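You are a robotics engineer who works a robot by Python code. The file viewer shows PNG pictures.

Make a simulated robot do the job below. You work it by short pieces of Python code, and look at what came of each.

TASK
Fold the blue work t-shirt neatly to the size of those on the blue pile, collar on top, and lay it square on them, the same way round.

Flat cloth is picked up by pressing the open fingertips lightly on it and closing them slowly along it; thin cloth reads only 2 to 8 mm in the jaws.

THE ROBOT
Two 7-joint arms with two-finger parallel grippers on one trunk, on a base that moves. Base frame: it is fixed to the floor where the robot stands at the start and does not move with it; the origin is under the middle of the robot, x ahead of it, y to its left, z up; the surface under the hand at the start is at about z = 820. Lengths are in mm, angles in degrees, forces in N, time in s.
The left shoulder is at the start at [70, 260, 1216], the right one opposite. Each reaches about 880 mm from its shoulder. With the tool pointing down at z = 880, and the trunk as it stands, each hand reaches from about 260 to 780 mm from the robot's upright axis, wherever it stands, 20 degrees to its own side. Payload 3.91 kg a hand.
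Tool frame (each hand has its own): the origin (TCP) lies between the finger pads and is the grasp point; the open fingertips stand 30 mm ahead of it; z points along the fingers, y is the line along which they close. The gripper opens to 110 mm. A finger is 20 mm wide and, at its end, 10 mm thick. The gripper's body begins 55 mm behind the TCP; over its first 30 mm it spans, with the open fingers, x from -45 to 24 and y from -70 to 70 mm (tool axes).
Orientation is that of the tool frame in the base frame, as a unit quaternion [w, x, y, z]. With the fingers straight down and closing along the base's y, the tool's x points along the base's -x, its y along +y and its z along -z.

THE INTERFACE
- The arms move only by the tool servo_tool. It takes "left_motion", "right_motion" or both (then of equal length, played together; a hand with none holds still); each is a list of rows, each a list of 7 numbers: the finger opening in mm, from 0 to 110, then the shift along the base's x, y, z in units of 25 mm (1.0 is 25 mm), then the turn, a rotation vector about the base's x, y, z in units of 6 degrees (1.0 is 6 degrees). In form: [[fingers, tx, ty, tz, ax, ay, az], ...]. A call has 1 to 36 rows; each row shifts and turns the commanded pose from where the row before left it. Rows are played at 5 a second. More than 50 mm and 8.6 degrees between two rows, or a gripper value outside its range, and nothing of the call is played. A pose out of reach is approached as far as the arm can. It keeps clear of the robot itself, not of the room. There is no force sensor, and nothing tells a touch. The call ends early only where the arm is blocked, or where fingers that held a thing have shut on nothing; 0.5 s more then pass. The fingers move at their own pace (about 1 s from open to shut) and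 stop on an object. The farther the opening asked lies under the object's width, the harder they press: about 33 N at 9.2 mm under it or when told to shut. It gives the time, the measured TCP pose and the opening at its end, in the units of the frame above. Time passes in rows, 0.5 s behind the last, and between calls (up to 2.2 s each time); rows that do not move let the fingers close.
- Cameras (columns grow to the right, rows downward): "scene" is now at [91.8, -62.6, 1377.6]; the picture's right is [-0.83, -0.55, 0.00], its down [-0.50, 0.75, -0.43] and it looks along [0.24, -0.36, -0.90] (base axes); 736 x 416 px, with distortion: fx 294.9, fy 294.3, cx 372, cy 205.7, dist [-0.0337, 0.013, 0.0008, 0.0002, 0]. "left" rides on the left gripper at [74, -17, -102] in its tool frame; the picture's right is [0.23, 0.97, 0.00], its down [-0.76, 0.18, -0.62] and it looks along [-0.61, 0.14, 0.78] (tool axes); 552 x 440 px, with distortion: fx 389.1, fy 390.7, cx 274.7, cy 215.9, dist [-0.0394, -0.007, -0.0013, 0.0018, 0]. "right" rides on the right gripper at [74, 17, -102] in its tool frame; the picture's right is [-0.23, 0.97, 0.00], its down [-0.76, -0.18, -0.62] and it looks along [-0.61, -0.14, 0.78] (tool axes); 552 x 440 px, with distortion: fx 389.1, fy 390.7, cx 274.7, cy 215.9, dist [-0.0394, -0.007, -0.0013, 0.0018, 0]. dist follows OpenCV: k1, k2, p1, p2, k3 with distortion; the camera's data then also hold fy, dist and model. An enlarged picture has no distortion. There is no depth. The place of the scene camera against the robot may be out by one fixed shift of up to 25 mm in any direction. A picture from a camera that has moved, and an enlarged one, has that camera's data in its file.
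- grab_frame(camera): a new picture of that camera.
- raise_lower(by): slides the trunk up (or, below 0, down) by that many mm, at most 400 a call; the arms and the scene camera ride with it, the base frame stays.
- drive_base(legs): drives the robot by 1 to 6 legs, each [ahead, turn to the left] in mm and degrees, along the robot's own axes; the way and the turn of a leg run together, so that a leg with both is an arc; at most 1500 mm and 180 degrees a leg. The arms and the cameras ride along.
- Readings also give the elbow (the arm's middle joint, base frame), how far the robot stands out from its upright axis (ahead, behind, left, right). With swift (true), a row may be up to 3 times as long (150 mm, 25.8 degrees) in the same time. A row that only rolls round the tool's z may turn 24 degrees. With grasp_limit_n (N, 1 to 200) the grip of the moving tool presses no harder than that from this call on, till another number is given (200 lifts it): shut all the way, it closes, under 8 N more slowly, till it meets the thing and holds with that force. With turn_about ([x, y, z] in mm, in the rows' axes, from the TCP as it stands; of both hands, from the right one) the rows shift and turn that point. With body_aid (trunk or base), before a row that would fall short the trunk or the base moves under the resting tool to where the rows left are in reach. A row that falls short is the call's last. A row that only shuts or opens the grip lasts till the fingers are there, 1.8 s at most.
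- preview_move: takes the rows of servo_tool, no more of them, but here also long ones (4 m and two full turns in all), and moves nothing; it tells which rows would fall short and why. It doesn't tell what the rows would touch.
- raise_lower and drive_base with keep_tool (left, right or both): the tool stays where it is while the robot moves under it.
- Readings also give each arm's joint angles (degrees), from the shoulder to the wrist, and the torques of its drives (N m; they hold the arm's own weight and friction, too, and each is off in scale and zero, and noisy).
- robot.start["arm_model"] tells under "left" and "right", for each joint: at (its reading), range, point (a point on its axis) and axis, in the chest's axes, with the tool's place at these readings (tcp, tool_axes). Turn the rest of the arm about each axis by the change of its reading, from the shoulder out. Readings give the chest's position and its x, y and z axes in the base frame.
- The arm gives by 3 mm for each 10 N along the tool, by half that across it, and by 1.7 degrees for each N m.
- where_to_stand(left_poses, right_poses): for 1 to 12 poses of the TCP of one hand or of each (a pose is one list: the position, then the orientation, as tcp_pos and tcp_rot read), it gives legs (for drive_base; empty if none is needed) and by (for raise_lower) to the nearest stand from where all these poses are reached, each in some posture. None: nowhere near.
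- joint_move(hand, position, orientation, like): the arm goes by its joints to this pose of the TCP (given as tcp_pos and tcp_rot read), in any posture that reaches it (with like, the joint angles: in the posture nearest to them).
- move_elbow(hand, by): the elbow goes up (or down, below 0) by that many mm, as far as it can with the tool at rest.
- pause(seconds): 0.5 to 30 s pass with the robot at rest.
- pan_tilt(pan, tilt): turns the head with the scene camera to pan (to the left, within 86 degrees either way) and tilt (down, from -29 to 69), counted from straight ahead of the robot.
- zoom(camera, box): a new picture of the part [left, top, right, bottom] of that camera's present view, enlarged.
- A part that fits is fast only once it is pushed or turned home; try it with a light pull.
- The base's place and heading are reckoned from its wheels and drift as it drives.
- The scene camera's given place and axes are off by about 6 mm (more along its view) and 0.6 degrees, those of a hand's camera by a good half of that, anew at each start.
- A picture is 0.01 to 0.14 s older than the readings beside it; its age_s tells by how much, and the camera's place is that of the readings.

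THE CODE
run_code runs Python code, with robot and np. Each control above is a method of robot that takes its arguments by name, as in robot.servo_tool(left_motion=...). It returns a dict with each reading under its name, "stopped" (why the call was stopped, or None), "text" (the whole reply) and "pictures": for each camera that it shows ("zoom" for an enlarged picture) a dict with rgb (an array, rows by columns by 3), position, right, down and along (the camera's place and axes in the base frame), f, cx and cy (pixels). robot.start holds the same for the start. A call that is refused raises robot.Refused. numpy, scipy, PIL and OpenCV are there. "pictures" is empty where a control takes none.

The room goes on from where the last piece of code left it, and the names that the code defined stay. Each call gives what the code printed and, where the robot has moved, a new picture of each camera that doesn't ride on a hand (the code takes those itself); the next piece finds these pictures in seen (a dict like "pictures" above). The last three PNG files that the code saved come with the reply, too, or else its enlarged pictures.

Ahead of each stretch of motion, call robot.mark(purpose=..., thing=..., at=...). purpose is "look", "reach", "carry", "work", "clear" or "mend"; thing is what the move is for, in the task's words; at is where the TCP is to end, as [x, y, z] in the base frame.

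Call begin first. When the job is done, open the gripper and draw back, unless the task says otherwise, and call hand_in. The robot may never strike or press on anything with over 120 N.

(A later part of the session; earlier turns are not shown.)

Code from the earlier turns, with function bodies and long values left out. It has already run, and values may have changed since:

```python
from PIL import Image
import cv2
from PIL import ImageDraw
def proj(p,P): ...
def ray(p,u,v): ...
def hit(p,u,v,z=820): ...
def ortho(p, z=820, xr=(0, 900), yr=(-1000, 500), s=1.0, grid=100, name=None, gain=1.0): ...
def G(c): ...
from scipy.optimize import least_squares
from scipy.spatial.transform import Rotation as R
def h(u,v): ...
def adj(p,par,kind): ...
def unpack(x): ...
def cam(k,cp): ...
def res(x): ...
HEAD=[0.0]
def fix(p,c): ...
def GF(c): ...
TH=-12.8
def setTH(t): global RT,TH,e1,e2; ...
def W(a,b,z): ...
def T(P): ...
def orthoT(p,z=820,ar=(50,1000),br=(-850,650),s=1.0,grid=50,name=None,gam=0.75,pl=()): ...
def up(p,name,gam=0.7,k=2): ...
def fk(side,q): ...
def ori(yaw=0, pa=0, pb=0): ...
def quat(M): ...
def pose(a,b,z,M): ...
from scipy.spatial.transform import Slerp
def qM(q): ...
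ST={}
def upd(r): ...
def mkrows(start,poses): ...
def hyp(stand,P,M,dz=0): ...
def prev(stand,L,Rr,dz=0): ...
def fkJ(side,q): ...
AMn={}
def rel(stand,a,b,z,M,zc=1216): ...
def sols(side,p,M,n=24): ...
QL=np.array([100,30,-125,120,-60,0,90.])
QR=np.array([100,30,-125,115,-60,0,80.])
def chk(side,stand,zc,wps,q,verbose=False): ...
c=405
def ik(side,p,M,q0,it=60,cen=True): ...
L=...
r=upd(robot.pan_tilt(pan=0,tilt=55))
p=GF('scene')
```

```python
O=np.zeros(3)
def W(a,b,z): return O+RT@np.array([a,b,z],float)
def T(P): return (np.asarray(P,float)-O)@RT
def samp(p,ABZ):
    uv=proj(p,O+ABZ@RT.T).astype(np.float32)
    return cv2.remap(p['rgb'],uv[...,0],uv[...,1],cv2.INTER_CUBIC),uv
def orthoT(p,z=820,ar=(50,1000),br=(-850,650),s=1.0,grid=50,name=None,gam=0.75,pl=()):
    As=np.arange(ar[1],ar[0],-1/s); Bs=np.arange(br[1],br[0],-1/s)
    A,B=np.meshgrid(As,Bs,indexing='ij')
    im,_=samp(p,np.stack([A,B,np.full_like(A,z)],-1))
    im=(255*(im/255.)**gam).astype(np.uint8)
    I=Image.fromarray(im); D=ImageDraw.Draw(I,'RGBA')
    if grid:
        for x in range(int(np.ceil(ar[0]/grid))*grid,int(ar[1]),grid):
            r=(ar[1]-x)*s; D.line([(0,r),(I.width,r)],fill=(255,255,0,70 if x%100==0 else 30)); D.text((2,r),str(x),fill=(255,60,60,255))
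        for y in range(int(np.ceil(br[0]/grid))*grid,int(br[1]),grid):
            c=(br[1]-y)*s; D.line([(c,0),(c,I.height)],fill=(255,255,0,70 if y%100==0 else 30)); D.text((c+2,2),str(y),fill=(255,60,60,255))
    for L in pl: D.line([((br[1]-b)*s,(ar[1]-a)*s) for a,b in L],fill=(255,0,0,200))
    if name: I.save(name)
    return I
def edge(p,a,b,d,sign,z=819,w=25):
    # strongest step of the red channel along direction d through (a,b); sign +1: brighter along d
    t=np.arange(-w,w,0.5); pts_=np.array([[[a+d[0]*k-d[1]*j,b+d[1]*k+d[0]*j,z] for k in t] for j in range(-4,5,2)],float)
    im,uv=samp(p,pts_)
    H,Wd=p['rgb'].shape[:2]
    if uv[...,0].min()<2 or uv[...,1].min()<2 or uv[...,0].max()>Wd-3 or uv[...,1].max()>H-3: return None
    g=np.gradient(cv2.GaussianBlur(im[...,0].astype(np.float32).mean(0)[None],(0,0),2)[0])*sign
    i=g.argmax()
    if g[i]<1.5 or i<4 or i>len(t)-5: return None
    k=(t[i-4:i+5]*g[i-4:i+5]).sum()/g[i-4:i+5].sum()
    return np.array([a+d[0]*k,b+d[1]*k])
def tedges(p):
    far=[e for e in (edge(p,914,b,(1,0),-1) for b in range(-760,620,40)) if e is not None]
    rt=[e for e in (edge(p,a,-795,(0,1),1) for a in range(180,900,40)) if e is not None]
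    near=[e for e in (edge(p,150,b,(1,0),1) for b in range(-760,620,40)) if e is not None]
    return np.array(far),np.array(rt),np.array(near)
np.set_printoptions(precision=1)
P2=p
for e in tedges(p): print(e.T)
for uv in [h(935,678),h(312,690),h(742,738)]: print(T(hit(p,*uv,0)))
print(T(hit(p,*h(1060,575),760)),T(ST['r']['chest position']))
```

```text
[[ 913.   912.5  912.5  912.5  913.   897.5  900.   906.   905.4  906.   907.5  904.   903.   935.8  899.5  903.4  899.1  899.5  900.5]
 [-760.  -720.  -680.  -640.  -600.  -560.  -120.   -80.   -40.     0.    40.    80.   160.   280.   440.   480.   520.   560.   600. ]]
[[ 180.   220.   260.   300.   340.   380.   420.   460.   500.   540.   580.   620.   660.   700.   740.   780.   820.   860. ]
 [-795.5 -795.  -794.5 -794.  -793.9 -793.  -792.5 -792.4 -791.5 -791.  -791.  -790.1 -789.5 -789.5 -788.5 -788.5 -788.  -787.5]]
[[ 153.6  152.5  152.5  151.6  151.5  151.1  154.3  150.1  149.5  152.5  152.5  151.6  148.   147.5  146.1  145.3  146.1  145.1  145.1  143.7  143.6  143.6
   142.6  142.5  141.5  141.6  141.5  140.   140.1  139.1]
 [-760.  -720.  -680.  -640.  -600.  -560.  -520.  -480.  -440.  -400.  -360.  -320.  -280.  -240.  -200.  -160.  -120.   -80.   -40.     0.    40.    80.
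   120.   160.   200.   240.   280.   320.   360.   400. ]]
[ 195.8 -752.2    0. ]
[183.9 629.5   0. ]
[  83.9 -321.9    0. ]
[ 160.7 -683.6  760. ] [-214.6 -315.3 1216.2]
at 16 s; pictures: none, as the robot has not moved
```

```python
def register(p,n=2):
    global O
    for _ in range(n):
        far,rt,near=tedges(p)
        def f(x):
            t=np.radians(x[2]); Rm=np.array([[np.cos(t),-np.sin(t)],[np.sin(t),np.cos(t)]]); r=[]
            for E,i,v in ((far,0,911),(rt,1,-795),(near,0,150)):
                if len(E): r+=list(((E-x[:2])@Rm)[:,i]-v)
            return np.r_[r,x[:2]*0.02]
        s=least_squares(f,[0,0,0.],loss='cauchy',f_scale=1.5); x=s.x
        O=O+RT@np.array([x[0],x[1],0]); setTH(TH+x[2])
    print('reg',O,round(TH,2),len(far),len(rt),len(near),'med',np.round(np.median(abs(s.fun)),2))
register(P2)
def stand_now():
    r=ST['r']; ax=np.array(r['chest axes'])[0]
    return np.r_[T(r['chest position'])[:2],np.degrees(np.arctan2(ax[1],ax[0]))-TH,r['chest position'][2]]
print(stand_now(),ST['r']['chest axes'],ST['r']['robot x, y, heading'])
def ZF(c,box): return fix(robot.zoom(camera=c,box=box)['pictures']['zoom'],c)
z1=ZF('scene',[230,190,400,300]); orthoT(z1,z=819,ar=(120,400),br=(-380,20),s=2.5,name='a.png')
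z2=ZF('scene',[440,170,610,290]); orthoT(z2,z=819,ar=(120,400),br=(-820,-480),s=2.5,name='b.png')
orthoT(P2,z=819,name='o.png')
```

```text
reg [-6.  -1.1  0. ] -12.14 18 18 30 med 0.12
[-212.6 -310.4   -1.4 1216.2] [[0.9723, -0.2336, -0.0001], [0.2336, 0.9723, 0.0002], [0.0001, -0.0002, 1.0]] [-275.6, -263.9, -13.4]
at 16 s; pictures: a.png, b.png, o.png
```

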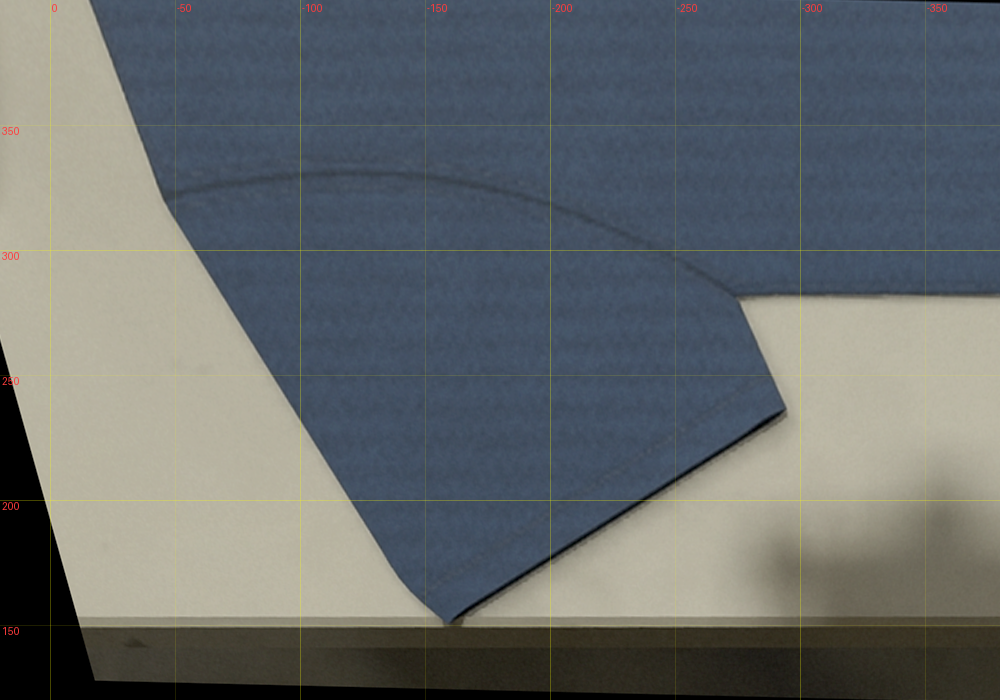

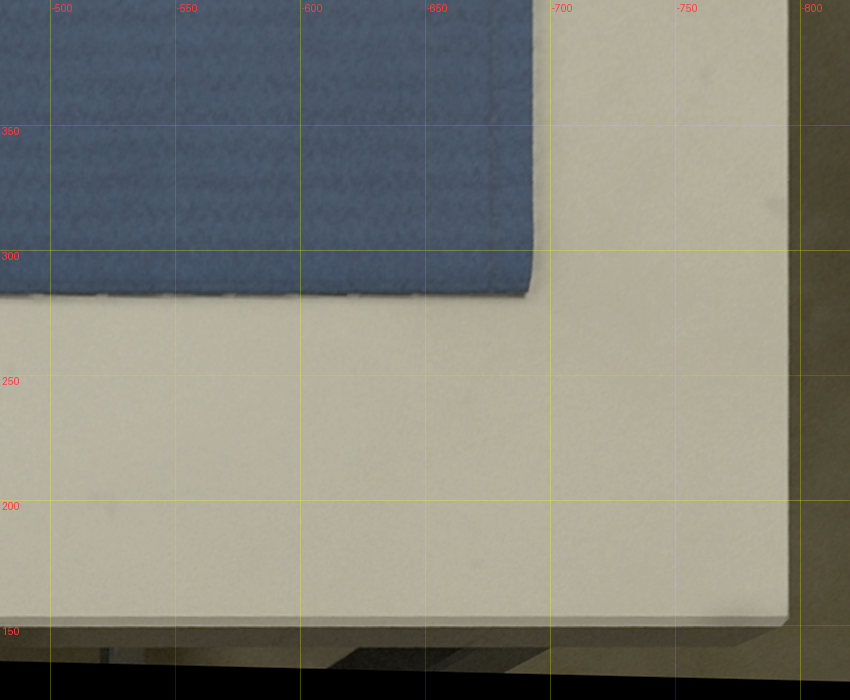

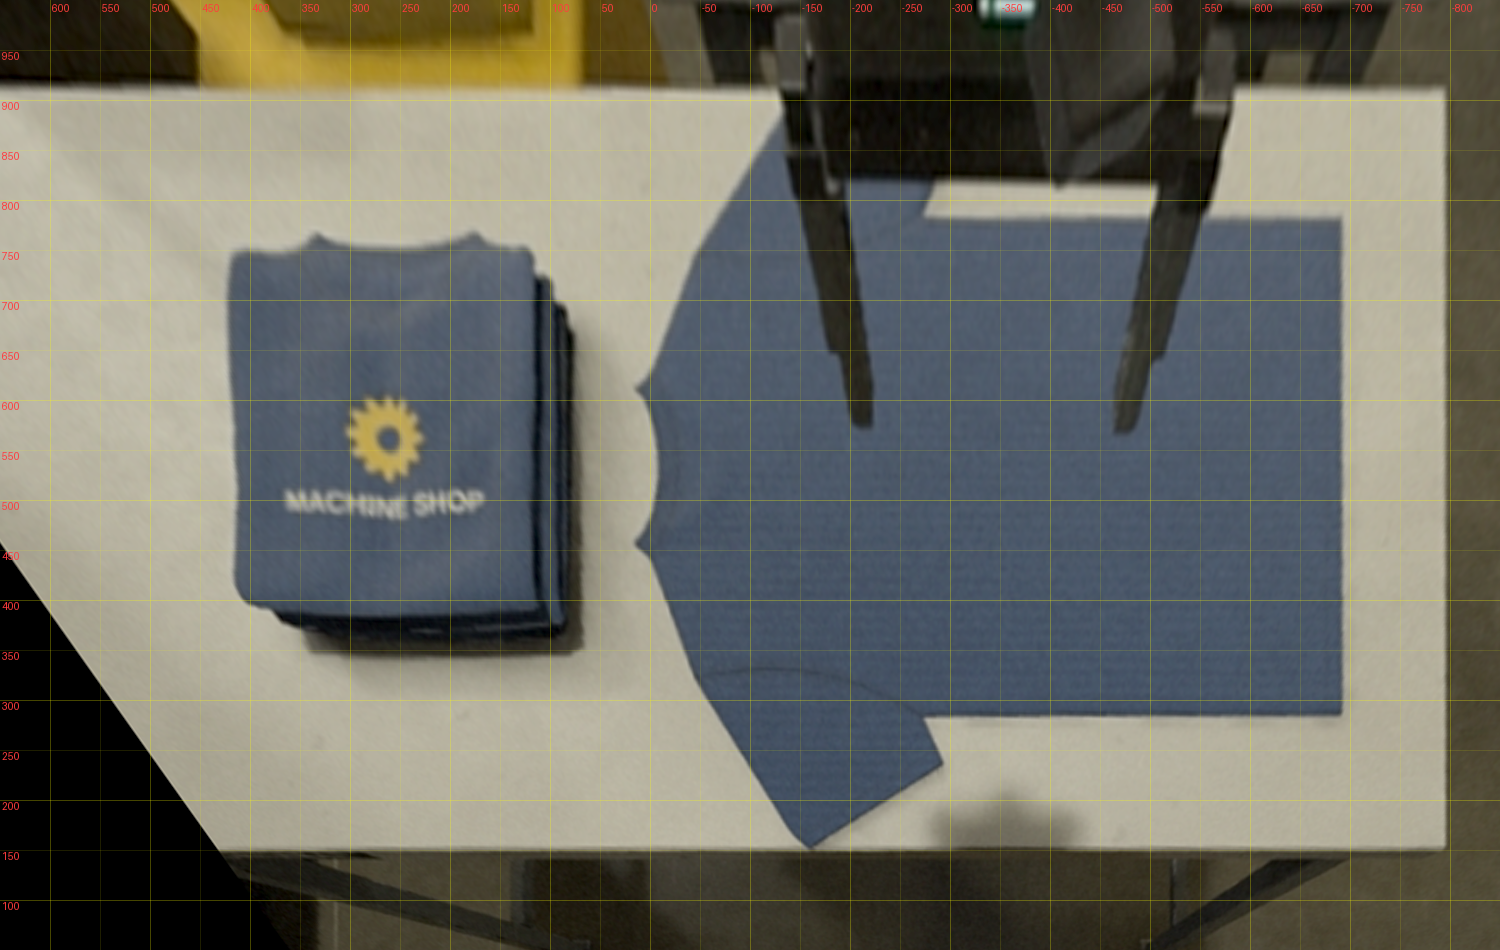

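```python
z=ZF('scene',[75,165,225,220]); up(z,'a.png',0.55)
z=ZF('scene',[160,100,270,215]); up(z,'b.png',0.55)
z=ZF('scene',[250,220,372,292]); up(z,'c.png',0.7)
```

```text
at 16 s; pictures: a.png, b.png, c.png
```

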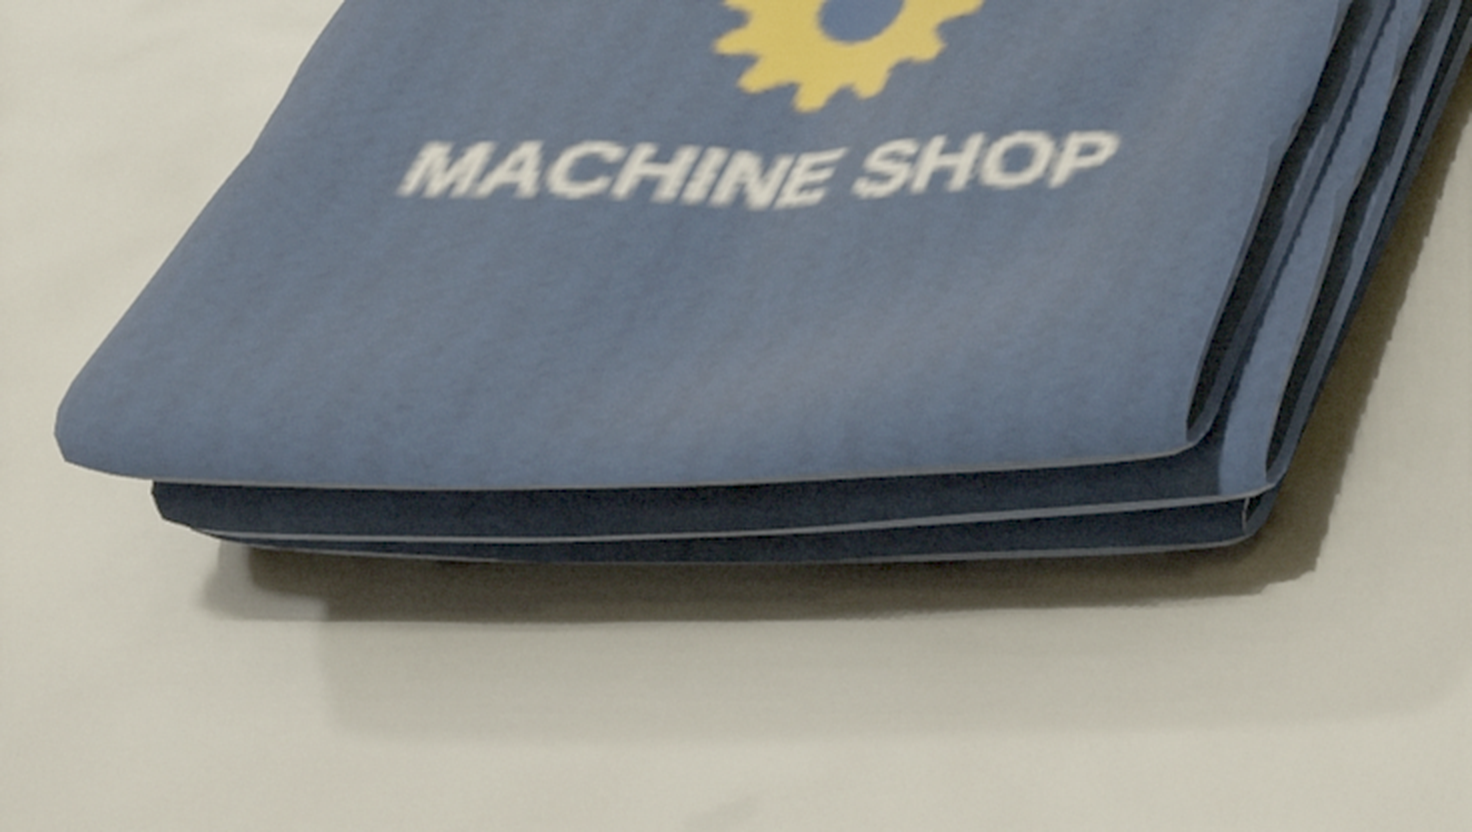

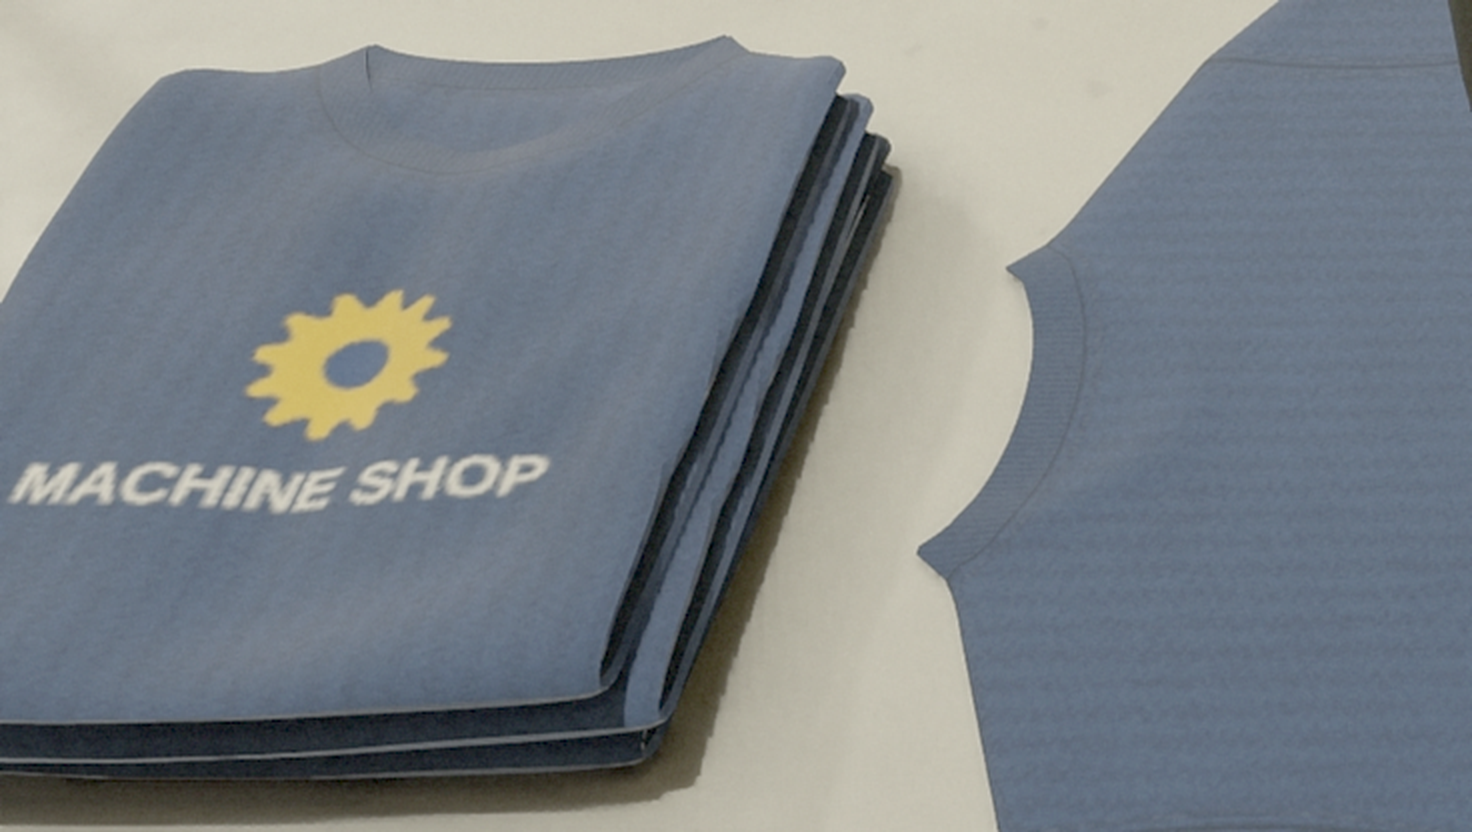

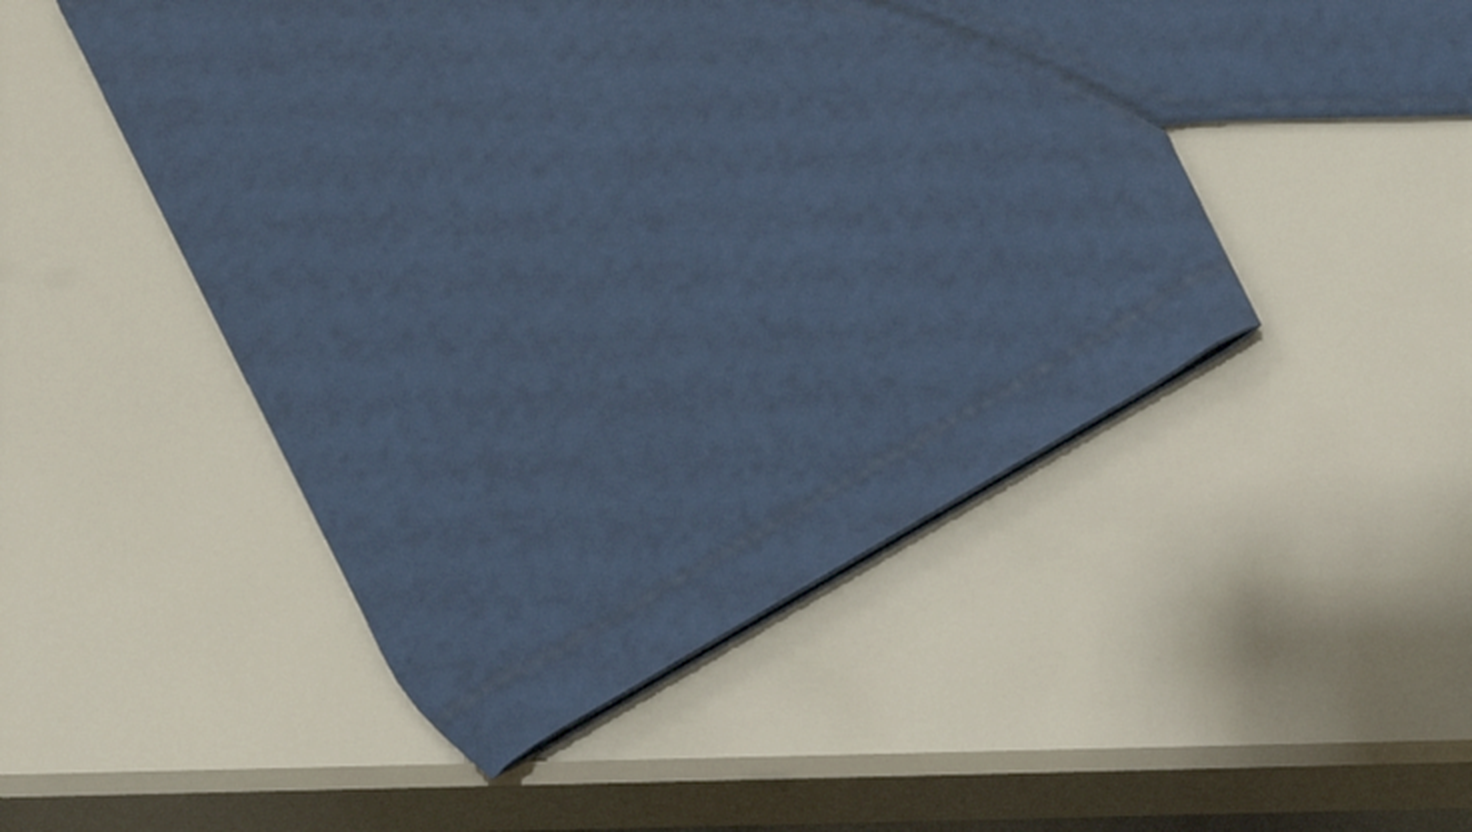

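```python
np.set_printoptions(precision=0)
sn=stand_now(); stand=tuple(sn[:3]); c=410
L=[(201,-165,950,ori(90)),(201,-165,848,ori(90)),(c-310,-165,900,ori(90)),(c-250,-165,970,ori(90,-10)),(c-143,-165,1000,ori(90,-20)),(c+24,-165,875,ori(90,-15)),(c+70,-165,880,ori(90,0))]
Rr=[(317,-670,950,ori(90)),(317,-670,848,ori(90)),(c-195,-670,865,ori(90)),(c-143,-670,900,ori(90,-20)),(c-92,-670,870,ori(90,-30)),(c-40,-670,875,ori(90,-20))]
print(chk('left',stand,1216,L,ST['r']['left_joint angles'],True))
print(chk('right',stand,1216,Rr,QR,True))
def lin(a,b,n):
    # a,b: (grip,pos,M); n poses from a (left out) to b
    s=Slerp([0,1],R.from_matrix([a[2],b[2]])); return [(a[0]+(b[0]-a[0])*t,a[1]+(b[1]-a[1])*t,s(t).as_matrix()) for t in np.arange(1,n+1)/n]
def K(g,a,b,z,M): return (g,W(a,b,z),M)
seq=lin(ST['left'],K(46,*L[0]),12)+[K(46,*w) for w in L[1:]]
print(robot.preview_move(left_motion=mkrows(ST['left'],seq))['text'])
seq=lin(ST['right'],K(46,*Rr[0]),12)+[K(46,*w) for w in Rr[1:]]
print(robot.preview_move(right_motion=mkrows(ST['right'],seq))['text'])
```

```text
[ 109.   20. -118.  127.  -63.    2.  -76.] 0 17 [419. 365. 106.]
    [  93.   20. -119.  119.  -64.  -11.  -82.] 0 20 [436. 362.   4.]
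    [ 103.   11. -123.  143.  -61.  -16.  -54.] 0 1 [441. 308.  67.]
    [ 111.   21. -115.  129.  -62.   14.  -74.] 0 15 [414. 373. 115.]
    [ 113.   16. -123.   98.  -65.   39. -100.] 0 19 [417. 338. 131.]
    [  90.   -7. -147.   31.  -65.   57. -134.] 6 0 [443. 196. -25.]
    [  90.   -4. -135.   31.  -63.   38. -134.] 0 12 [445. 209. -21.]
0/16 0/20 0/0 0/14 0/19 6/0 0/11
    [ 108.   41. -123.   97.  -68.   11.   54.] 0 16 [ 364. -487.   80.]
    [  92.   41. -116.   90.  -65.    1.   48.] 0 19 [ 376. -485.   -3.]
    [  96.   51. -118.  116.  -67.   -7.   62.] 0 17 [ 331. -535.   11.]
    [ 103.   34. -130.   89.  -71.   27.   49.] 0 13 [ 394. -451.   53.]
    [  94.   15. -145.   53.  -75.   52.   28.] 0 2 [ 441. -340.   -0.]
    [  93.   14. -141.   45.  -73.   47.   26.] 0 6 [ 442. -335.   -3.]
0/16 0/18 0/17 0/13 0/1 0/5
left hand would fall short: row 17 (row 17: joint 3 at its end (1 is at the shoulder); short by 12.0 mm and 0.0 degrees; another posture of the arm reaches the last pose; with body_aid the robot looks for a place from which the rows are in reach)
right hand would fall short: row 13, 14, 15, 16, 17 (row 13: joint 1, 2 at its end (1 is at the shoulder); short by 63.0 mm and 0.0 degrees; another posture of the arm reaches the last pose; with body_aid the robot looks for a place from which the rows are in reach)
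at 16 s; pictures: scene
```

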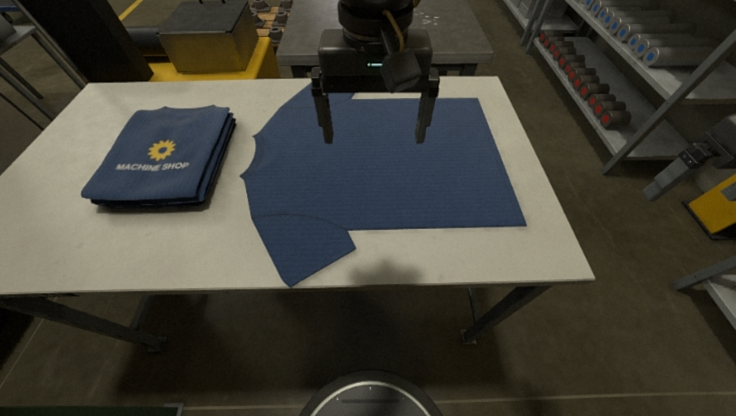

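```python
def ease(a,b,n):
    s=Slerp([0,1],R.from_matrix([a[2],b[2]])); ts=np.arange(1,n+1)/n; ts=0.5*ts+0.5*(3*ts**2-2*ts**3)
    return [(a[0]+(b[0]-a[0])*t,a[1]+(b[1]-a[1])*t,s(t).as_matrix()) for t in ts]
CMD={}
def show(r):
    np.set_printoptions(precision=1,suppress=True)
    print('t',r['time'],'stopped',r['stopped'])
    for s in ('left','right'):
        zt_=RT.T@ST[s][2][:,2]
        print(s,T(ST[s][1]),'cmd',T(CMD[s][1]) if s in CMD else None,'grip',ST[s][0],'dir',np.round(zt_,2).tolist(),'q',r[s+'_joint angles'],'tq',r[s+'_joint torques'])
    print('stand',stand_now())
def play(L=None,Rr=None,frm=None,**kw):
    a={}
    for s,l in (('left',L),('right',Rr)):
        if l: a[s+'_motion']=mkrows((CMD if frm=='cmd' else ST)[s],l); CMD[s]=l[-1]
    r=upd(robot.servo_tool(**a,**kw)); show(r)
    extra=[x for x in r['text'].split('\n') if not x.startswith(('time','left_','right_','trunk','robot x','stands','chest','head'))]
    if extra: print(extra)
    return r
robot.mark(purpose="reach",thing="hem corner of the blue work t-shirt",at=[float(v) for v in W(317,-670,848)])
r=upd(robot.joint_move(hand='right',position=[float(v) for v in W(317,-670,960)],orientation=quat(ori(90)),like=[108,41,-123,97,-68,11,54])); show(r)
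HR1=GF('right')
robot.mark(purpose="reach",thing="near sleeve of the blue work t-shirt",at=[float(v) for v in W(201,-165,848)])
r=play(ease(ST['left'],K(46,201,-165,910,ori(90)),14),ease(ST['right'],K(44,317,-670,910,ori(90)),14))
HL2=GF('left'); HR2=GF('right')
orthoT(HL2,z=820,ar=(100,400),br=(-260,40),s=3,name='a.png'); orthoT(HR2,z=820,ar=(200,500),br=(-780,-480),s=3,name='b.png'); up(HL2,'c.png')
```

```text
t 20.9 stopped None
left [ 243.3 -329.8 1162.5] cmd None grip 110.0 dir [-0.0, 0.0, -1.0] q [147.6, -8.4, -133.0, 99.7, -27.6, 48.5, -156.4] tq [15.94, 7.89, 1.6, -5.53, -0.05, -0.03, 0.03]
right [ 316.8 -670.3  960.1] cmd None grip 110.0 dir [0.0, -0.0, -1.0] q [110.1, 40.6, -123.5, 98.1, -68.0, 12.0, 53.9] tq [22.42, -3.42, 7.1, -1.77, -0.13, 0.03, -0.05]
stand [-212.6 -310.3   -1.4 1216. ]
t 24.1 stopped None
left [ 201.4 -164.4  910.2] cmd [ 201. -165.  910.] grip 46.2 dir [-0.0, -0.0, -1.0] q [108.7, 16.5, -127.6, 124.9, -53.7, -2.0, -77.0] tq [19.23, -0.52, 4.89, -0.21, 0.02, 0.02, -0.01]
right [ 316.9 -670.   909.8] cmd [ 317. -670.  910.] grip 43.7 dir [-0.0, 0.0, -1.0] q [104.1, 40.1, -124.3, 96.0, -63.9, 8.2, 53.0] tq [22.48, -3.47, 6.6, -1.21, -0.11, -0.16, -0.05]
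stand [-212.5 -310.1   -1.4 1215.3]
["left joints allow a turn about the tool's z of: [90.0, -250.0]", "right joints allow a turn about the tool's z of: [120.0, -230.0]"]
at 24 s; pictures: scene, a.png, b.png, c.png
```

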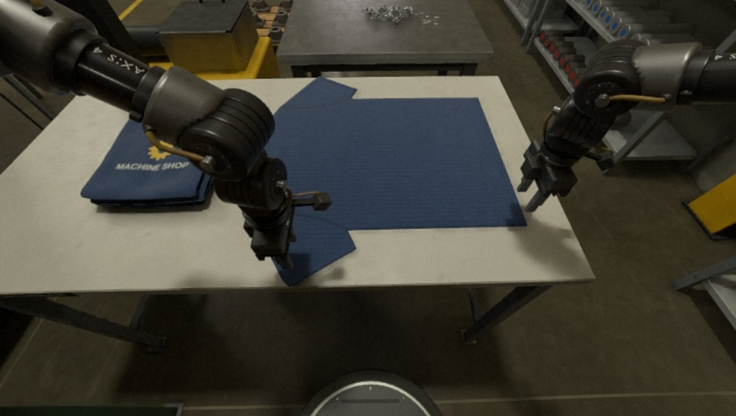

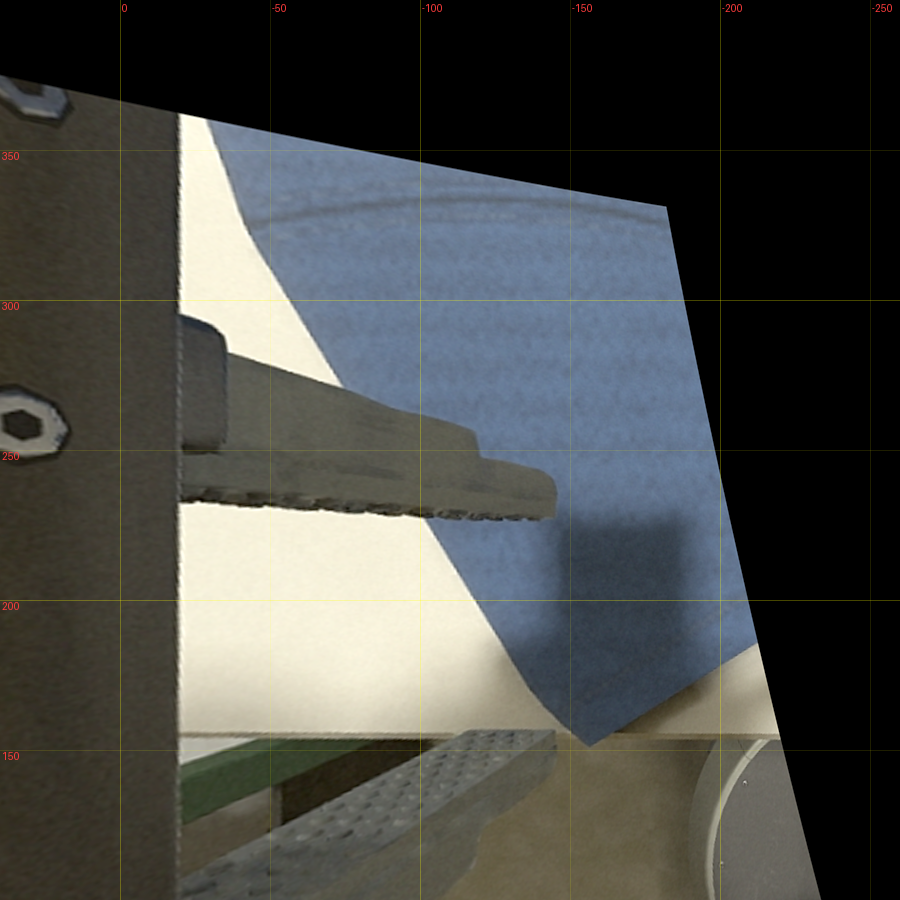

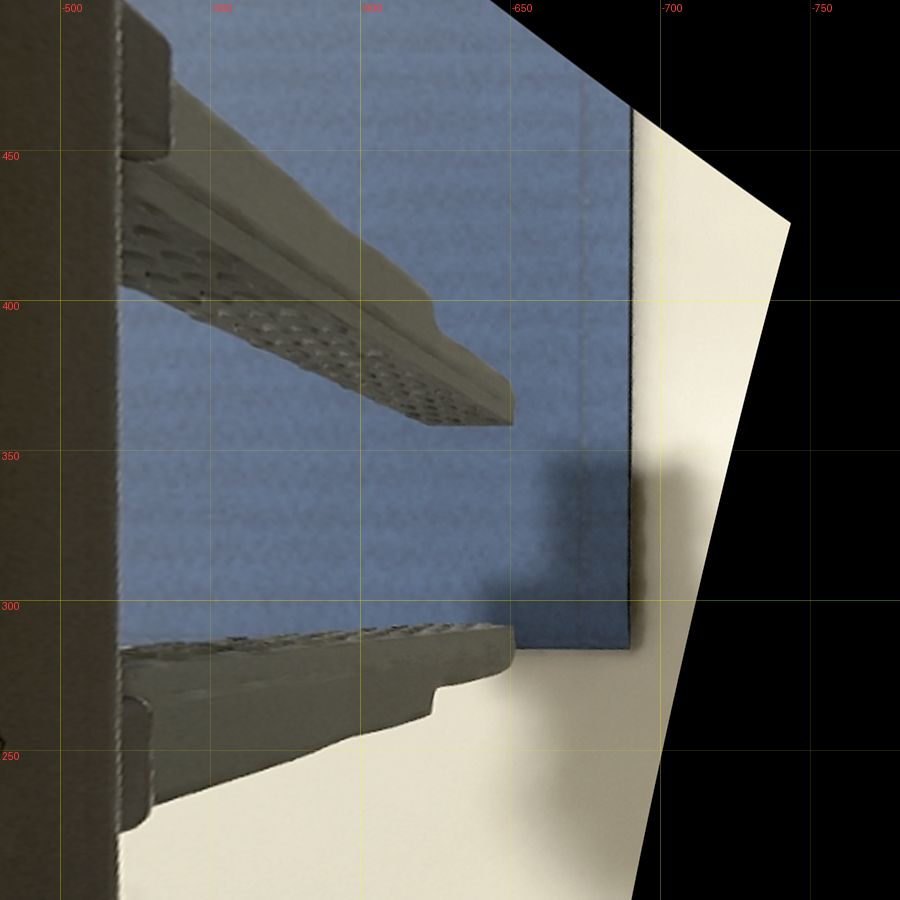

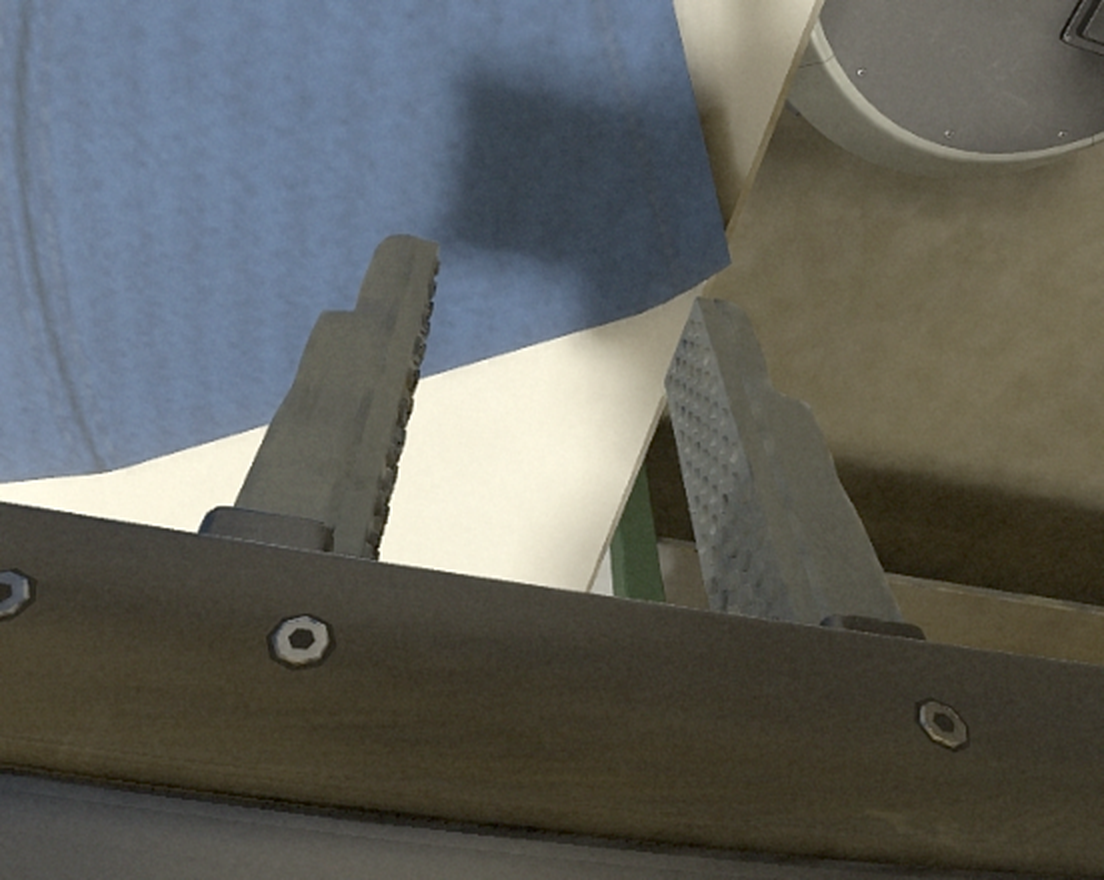

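```python
L=ease(ST['left'],K(46,201,-163,858,ori(90)),4)+[K(46,201,-163,z,ori(90)) for z in (854,851,849.5)]
Rr=ease(ST['right'],K(44,318,-669,858,ori(90)),4)+[K(44,318,-669,z,ori(90)) for z in (854,851,849.5)]
r=play(L,Rr)
def both(k=1.3):
    a=GF('left'); b=GF('right')
    im=np.hstack([a['rgb'],b['rgb']]); im=(255*(im/255.)**0.8).astype(np.uint8)
    Image.fromarray(im).resize((int(im.shape[1]*k),int(im.shape[0]*k)),Image.LANCZOS).save('hands.png'); return a,b
HL3,HR3=both()
orthoT(HL3,z=820,ar=(120,280),br=(-220,-60),s=5,grid=10,name='a.png'); orthoT(HR3,z=820,ar=(250,410),br=(-730,-570),s=5,grid=10,name='b.png')
```

```text
t 25.9 stopped None
left [ 200.4 -163.7  852.7] cmd [ 201.  -163.   849.5] grip 46.0 dir [0.0, -0.0, -1.0] q [96.6, 17.9, -124.4, 119.7, -58.4, -9.8, -81.3] tq [14.86, -0.42, 3.92, 1.07, 0.38, 0.04, -0.02]
right [ 318.4 -669.   852.4] cmd [ 318.  -669.   849.5] grip 43.7 dir [0.01, 0.0, -1.0] q [96.5, 38.5, -125.1, 91.4, -58.7, 4.2, 51.1] tq [19.46, -2.45, 5.41, 0.42, -0.02, 0.19, 0.0]
stand [-213.7 -309.7   -1.4 1218.8]
["left joints allow a turn about the tool's z of: [90.0, -250.0]", "right joints allow a turn about the tool's z of: [130.0, -230.0]"]
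at 26 s; pictures: scene, hands.png, a.png, b.png
```

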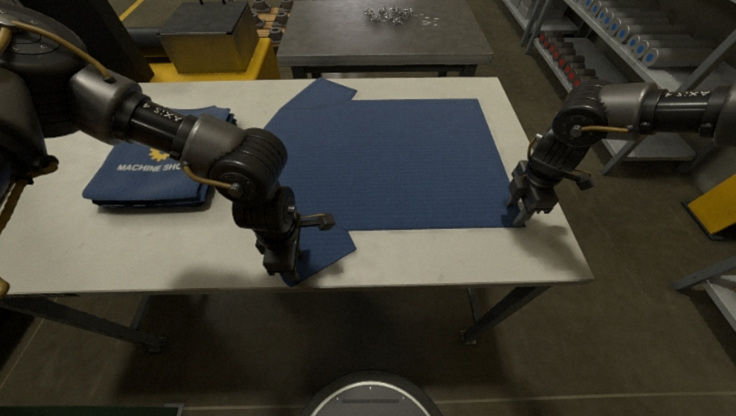

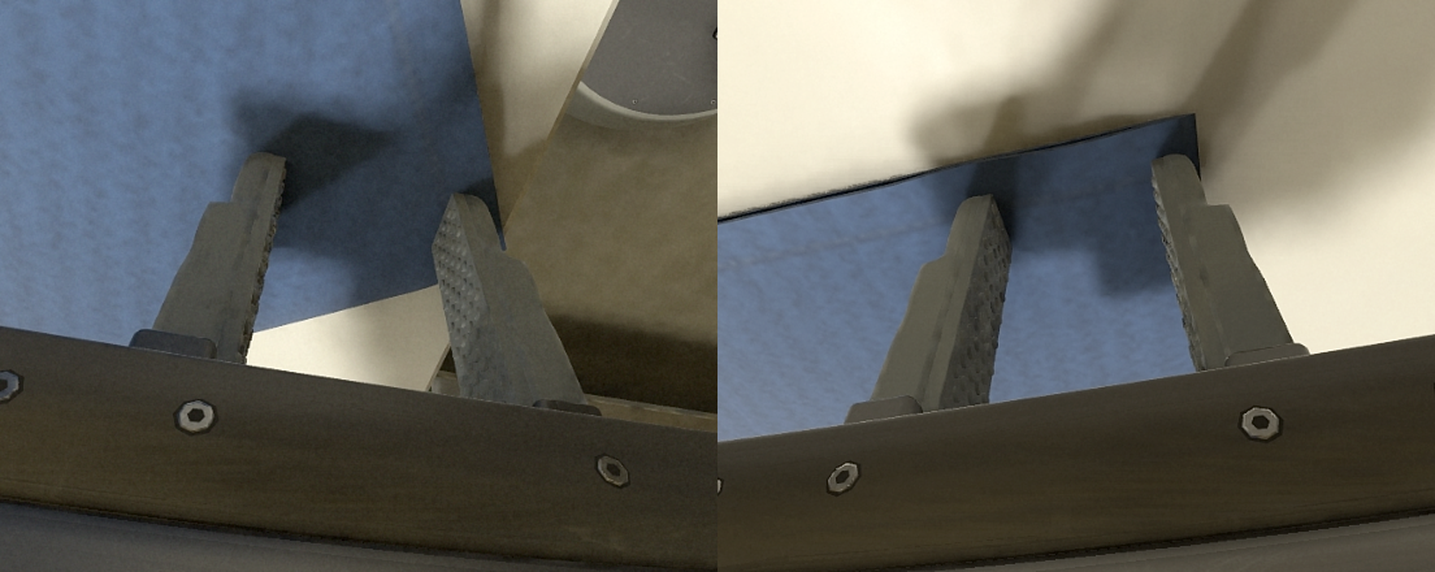

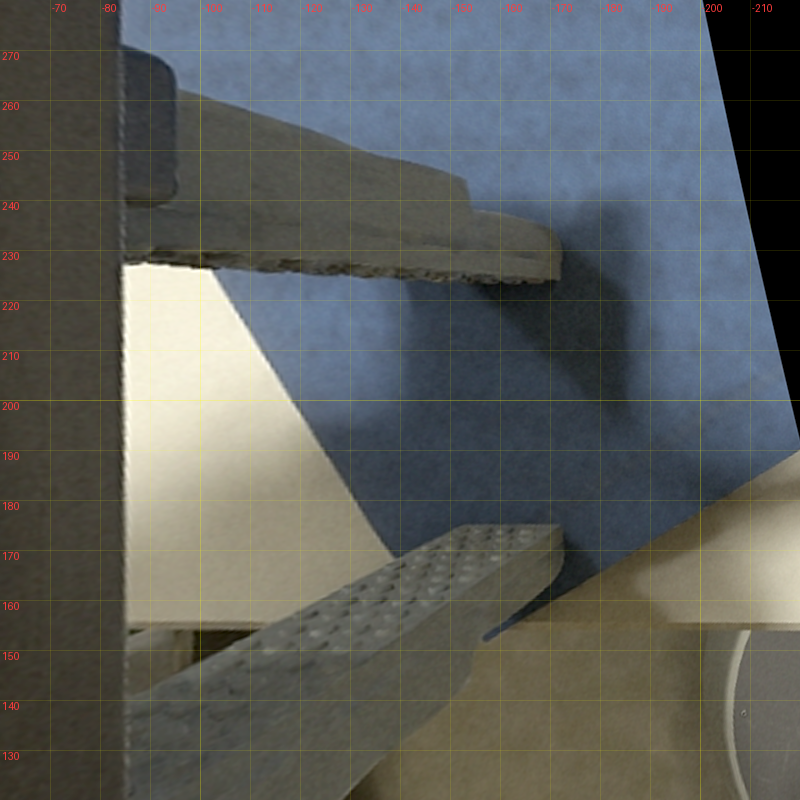

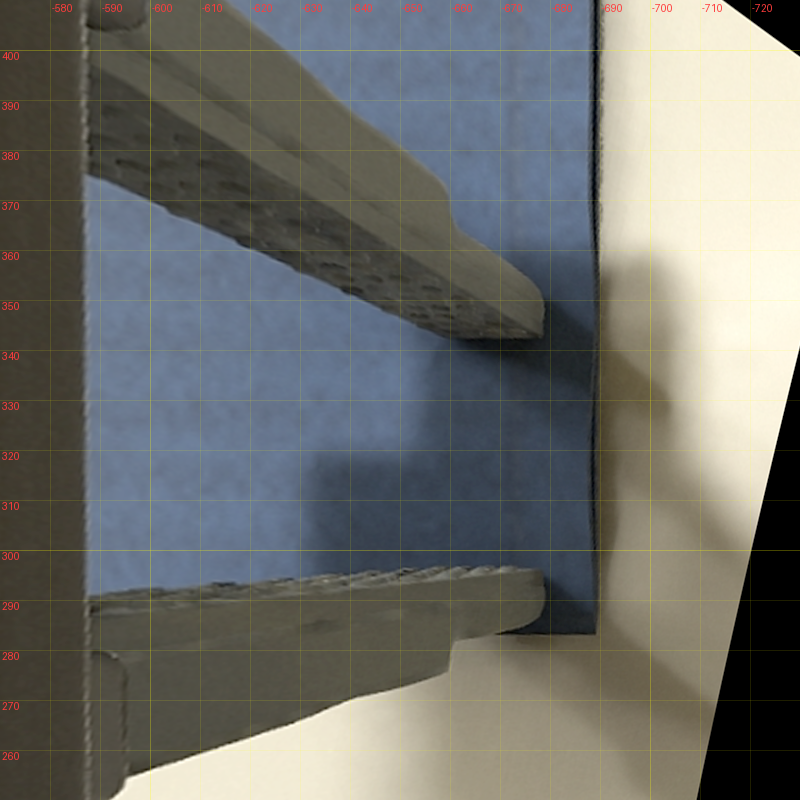

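```python
robot.mark(purpose="work",thing="near side of the blue work t-shirt",at=[float(v) for v in W(222,-163,850)])
gl=[41,36,31,26,21,16,10,0,0,0]; gr=[39,35,30,25,20,15,10,0,0,0]
L=[K(g,201+(46-max(g,4))/2,-163,850,ori(90)) for g in gl]
Rr=[K(g,318+(44-max(g,4))/2,-669,850,ori(90)) for g in gr]
r=play(L,Rr,frm='cmd')
_=both()
```

```text
t 28.2 stopped None
left [ 219.8 -163.8  852.8] cmd [ 222. -163.  850.] grip 3.6 dir [0.0, -0.0, -1.0] q [96.8, 18.3, -124.1, 115.8, -58.1, -7.3, -85.1] tq [17.3, 0.74, 4.0, -0.47, -0.23, -0.32, -0.03]
right [ 337.3 -668.2  852.7] cmd [ 338. -669.  850.] grip 3.6 dir [-0.0, -0.0, -1.0] q [95.9, 36.1, -124.9, 85.7, -59.1, 7.3, 48.8] tq [21.93, -0.73, 5.06, -1.02, -0.03, -0.48, 0.01]
stand [-214.3 -309.9   -1.4 1218.3]
["left joints allow a turn about the tool's z of: [90.0, -260.0]", "right joints allow a turn about the tool's z of: [130.0, -230.0]"]
at 28 s; pictures: scene, hands.png
```

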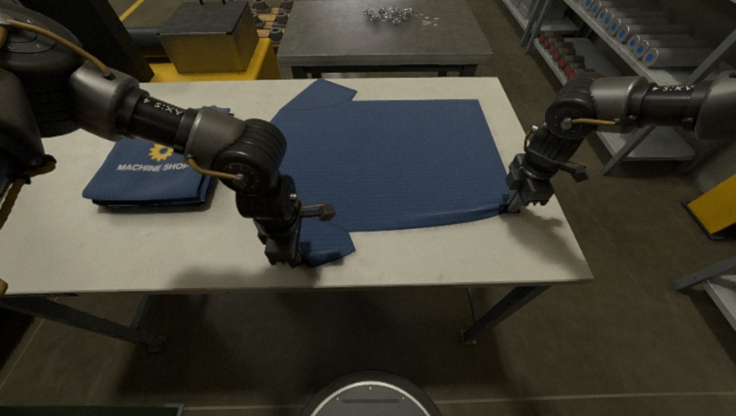

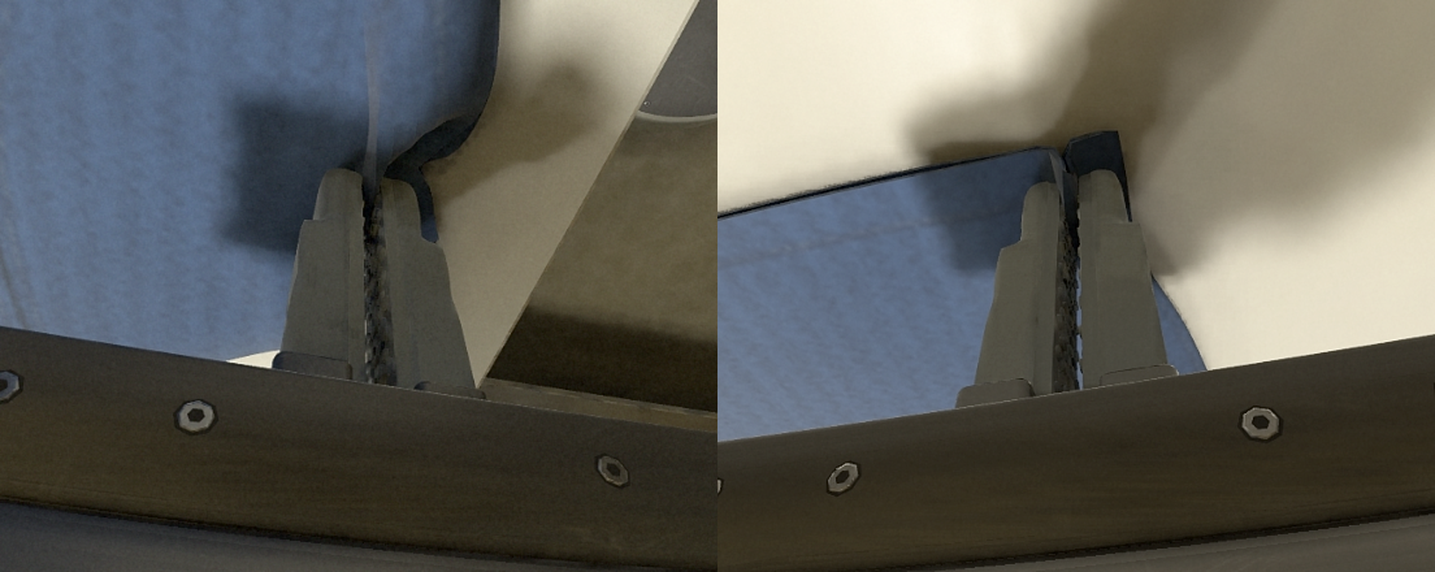

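```python
def path(start,keys,ns):
    # smooth path through keys (grip,pos,M), ns rows for each stretch
    from scipy.interpolate import PchipInterpolator as PI
    ks=[start]+keys; t=np.r_[0,np.cumsum(ns)]; tt=np.arange(1,t[-1]+1)
    P=PI(t,np.array([k[1] for k in ks]))(tt); s=Slerp(t,R.from_matrix([k[2] for k in ks]))(tt).as_matrix()
    g=np.interp(tt,t,[k[0] for k in ks]); return [(g[i],P[i],s[i]) for i in range(len(tt))]
L=path(CMD['left'],[K(0,217,-163,868,ori(90)),K(0,170,-163,885,ori(90,-4)),K(0,112,-163,888,ori(90,-9)),K(0,104,-163,888,ori(90,-10))],[3,4,4,2])
Rr=path(CMD['right'],[K(0,333,-669,864,ori(90)),K(0,285,-669,874,ori(90)),K(0,226,-669,875,ori(90)),K(0,218,-669,875,ori(90))],[3,4,4,2])
def pv(L=None,Rr=None,frm='cmd'):
    a={s+'_motion':mkrows((CMD if frm=='cmd' else ST)[s],l) for s,l in (('left',L),('right',Rr)) if l}
    t=robot.preview_move(**a)['text']; print(t); return 'fall short' not in t
if pv(L,Rr):
    robot.mark(purpose="work",thing="blue work t-shirt, drawn into reach",at=[float(v) for v in W(104,-163,888)])
    r=play(L,Rr,frm='cmd'); _=both()
    p=GF('scene'); orthoT(p,z=822,name='o.png',br=(-850,150),ar=(50,950),s=1.3)
```

```text
every row is in reach
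t 31.4 stopped None
left [ 103.2 -164.1  887.5] cmd [ 104. -163.  888.] grip 3.6 dir [-0.17, 0.01, -0.98] q [98.8, 17.1, -120.8, 135.1, -59.8, -3.8, -66.6] tq [17.1, 0.39, 4.8, 1.37, 0.17, 0.33, -0.05]
right [ 218.4 -668.7  875.2] cmd [ 218. -669.  875.] grip 3.6 dir [-0.0, -0.0, -1.0] q [99.2, 49.5, -121.9, 116.4, -65.0, -5.1, 62.7] tq [19.41, -3.16, 6.4, -0.03, -0.26, -0.01, 0.05]
stand [-212.5 -310.2   -1.4 1216.8]
["left joints allow a turn about the tool's z of: [100.0, -230.0]", "right joints allow a turn about the tool's z of: [110.0, -230.0]"]
at 32 s; pictures: scene, hands.png, o.png
```

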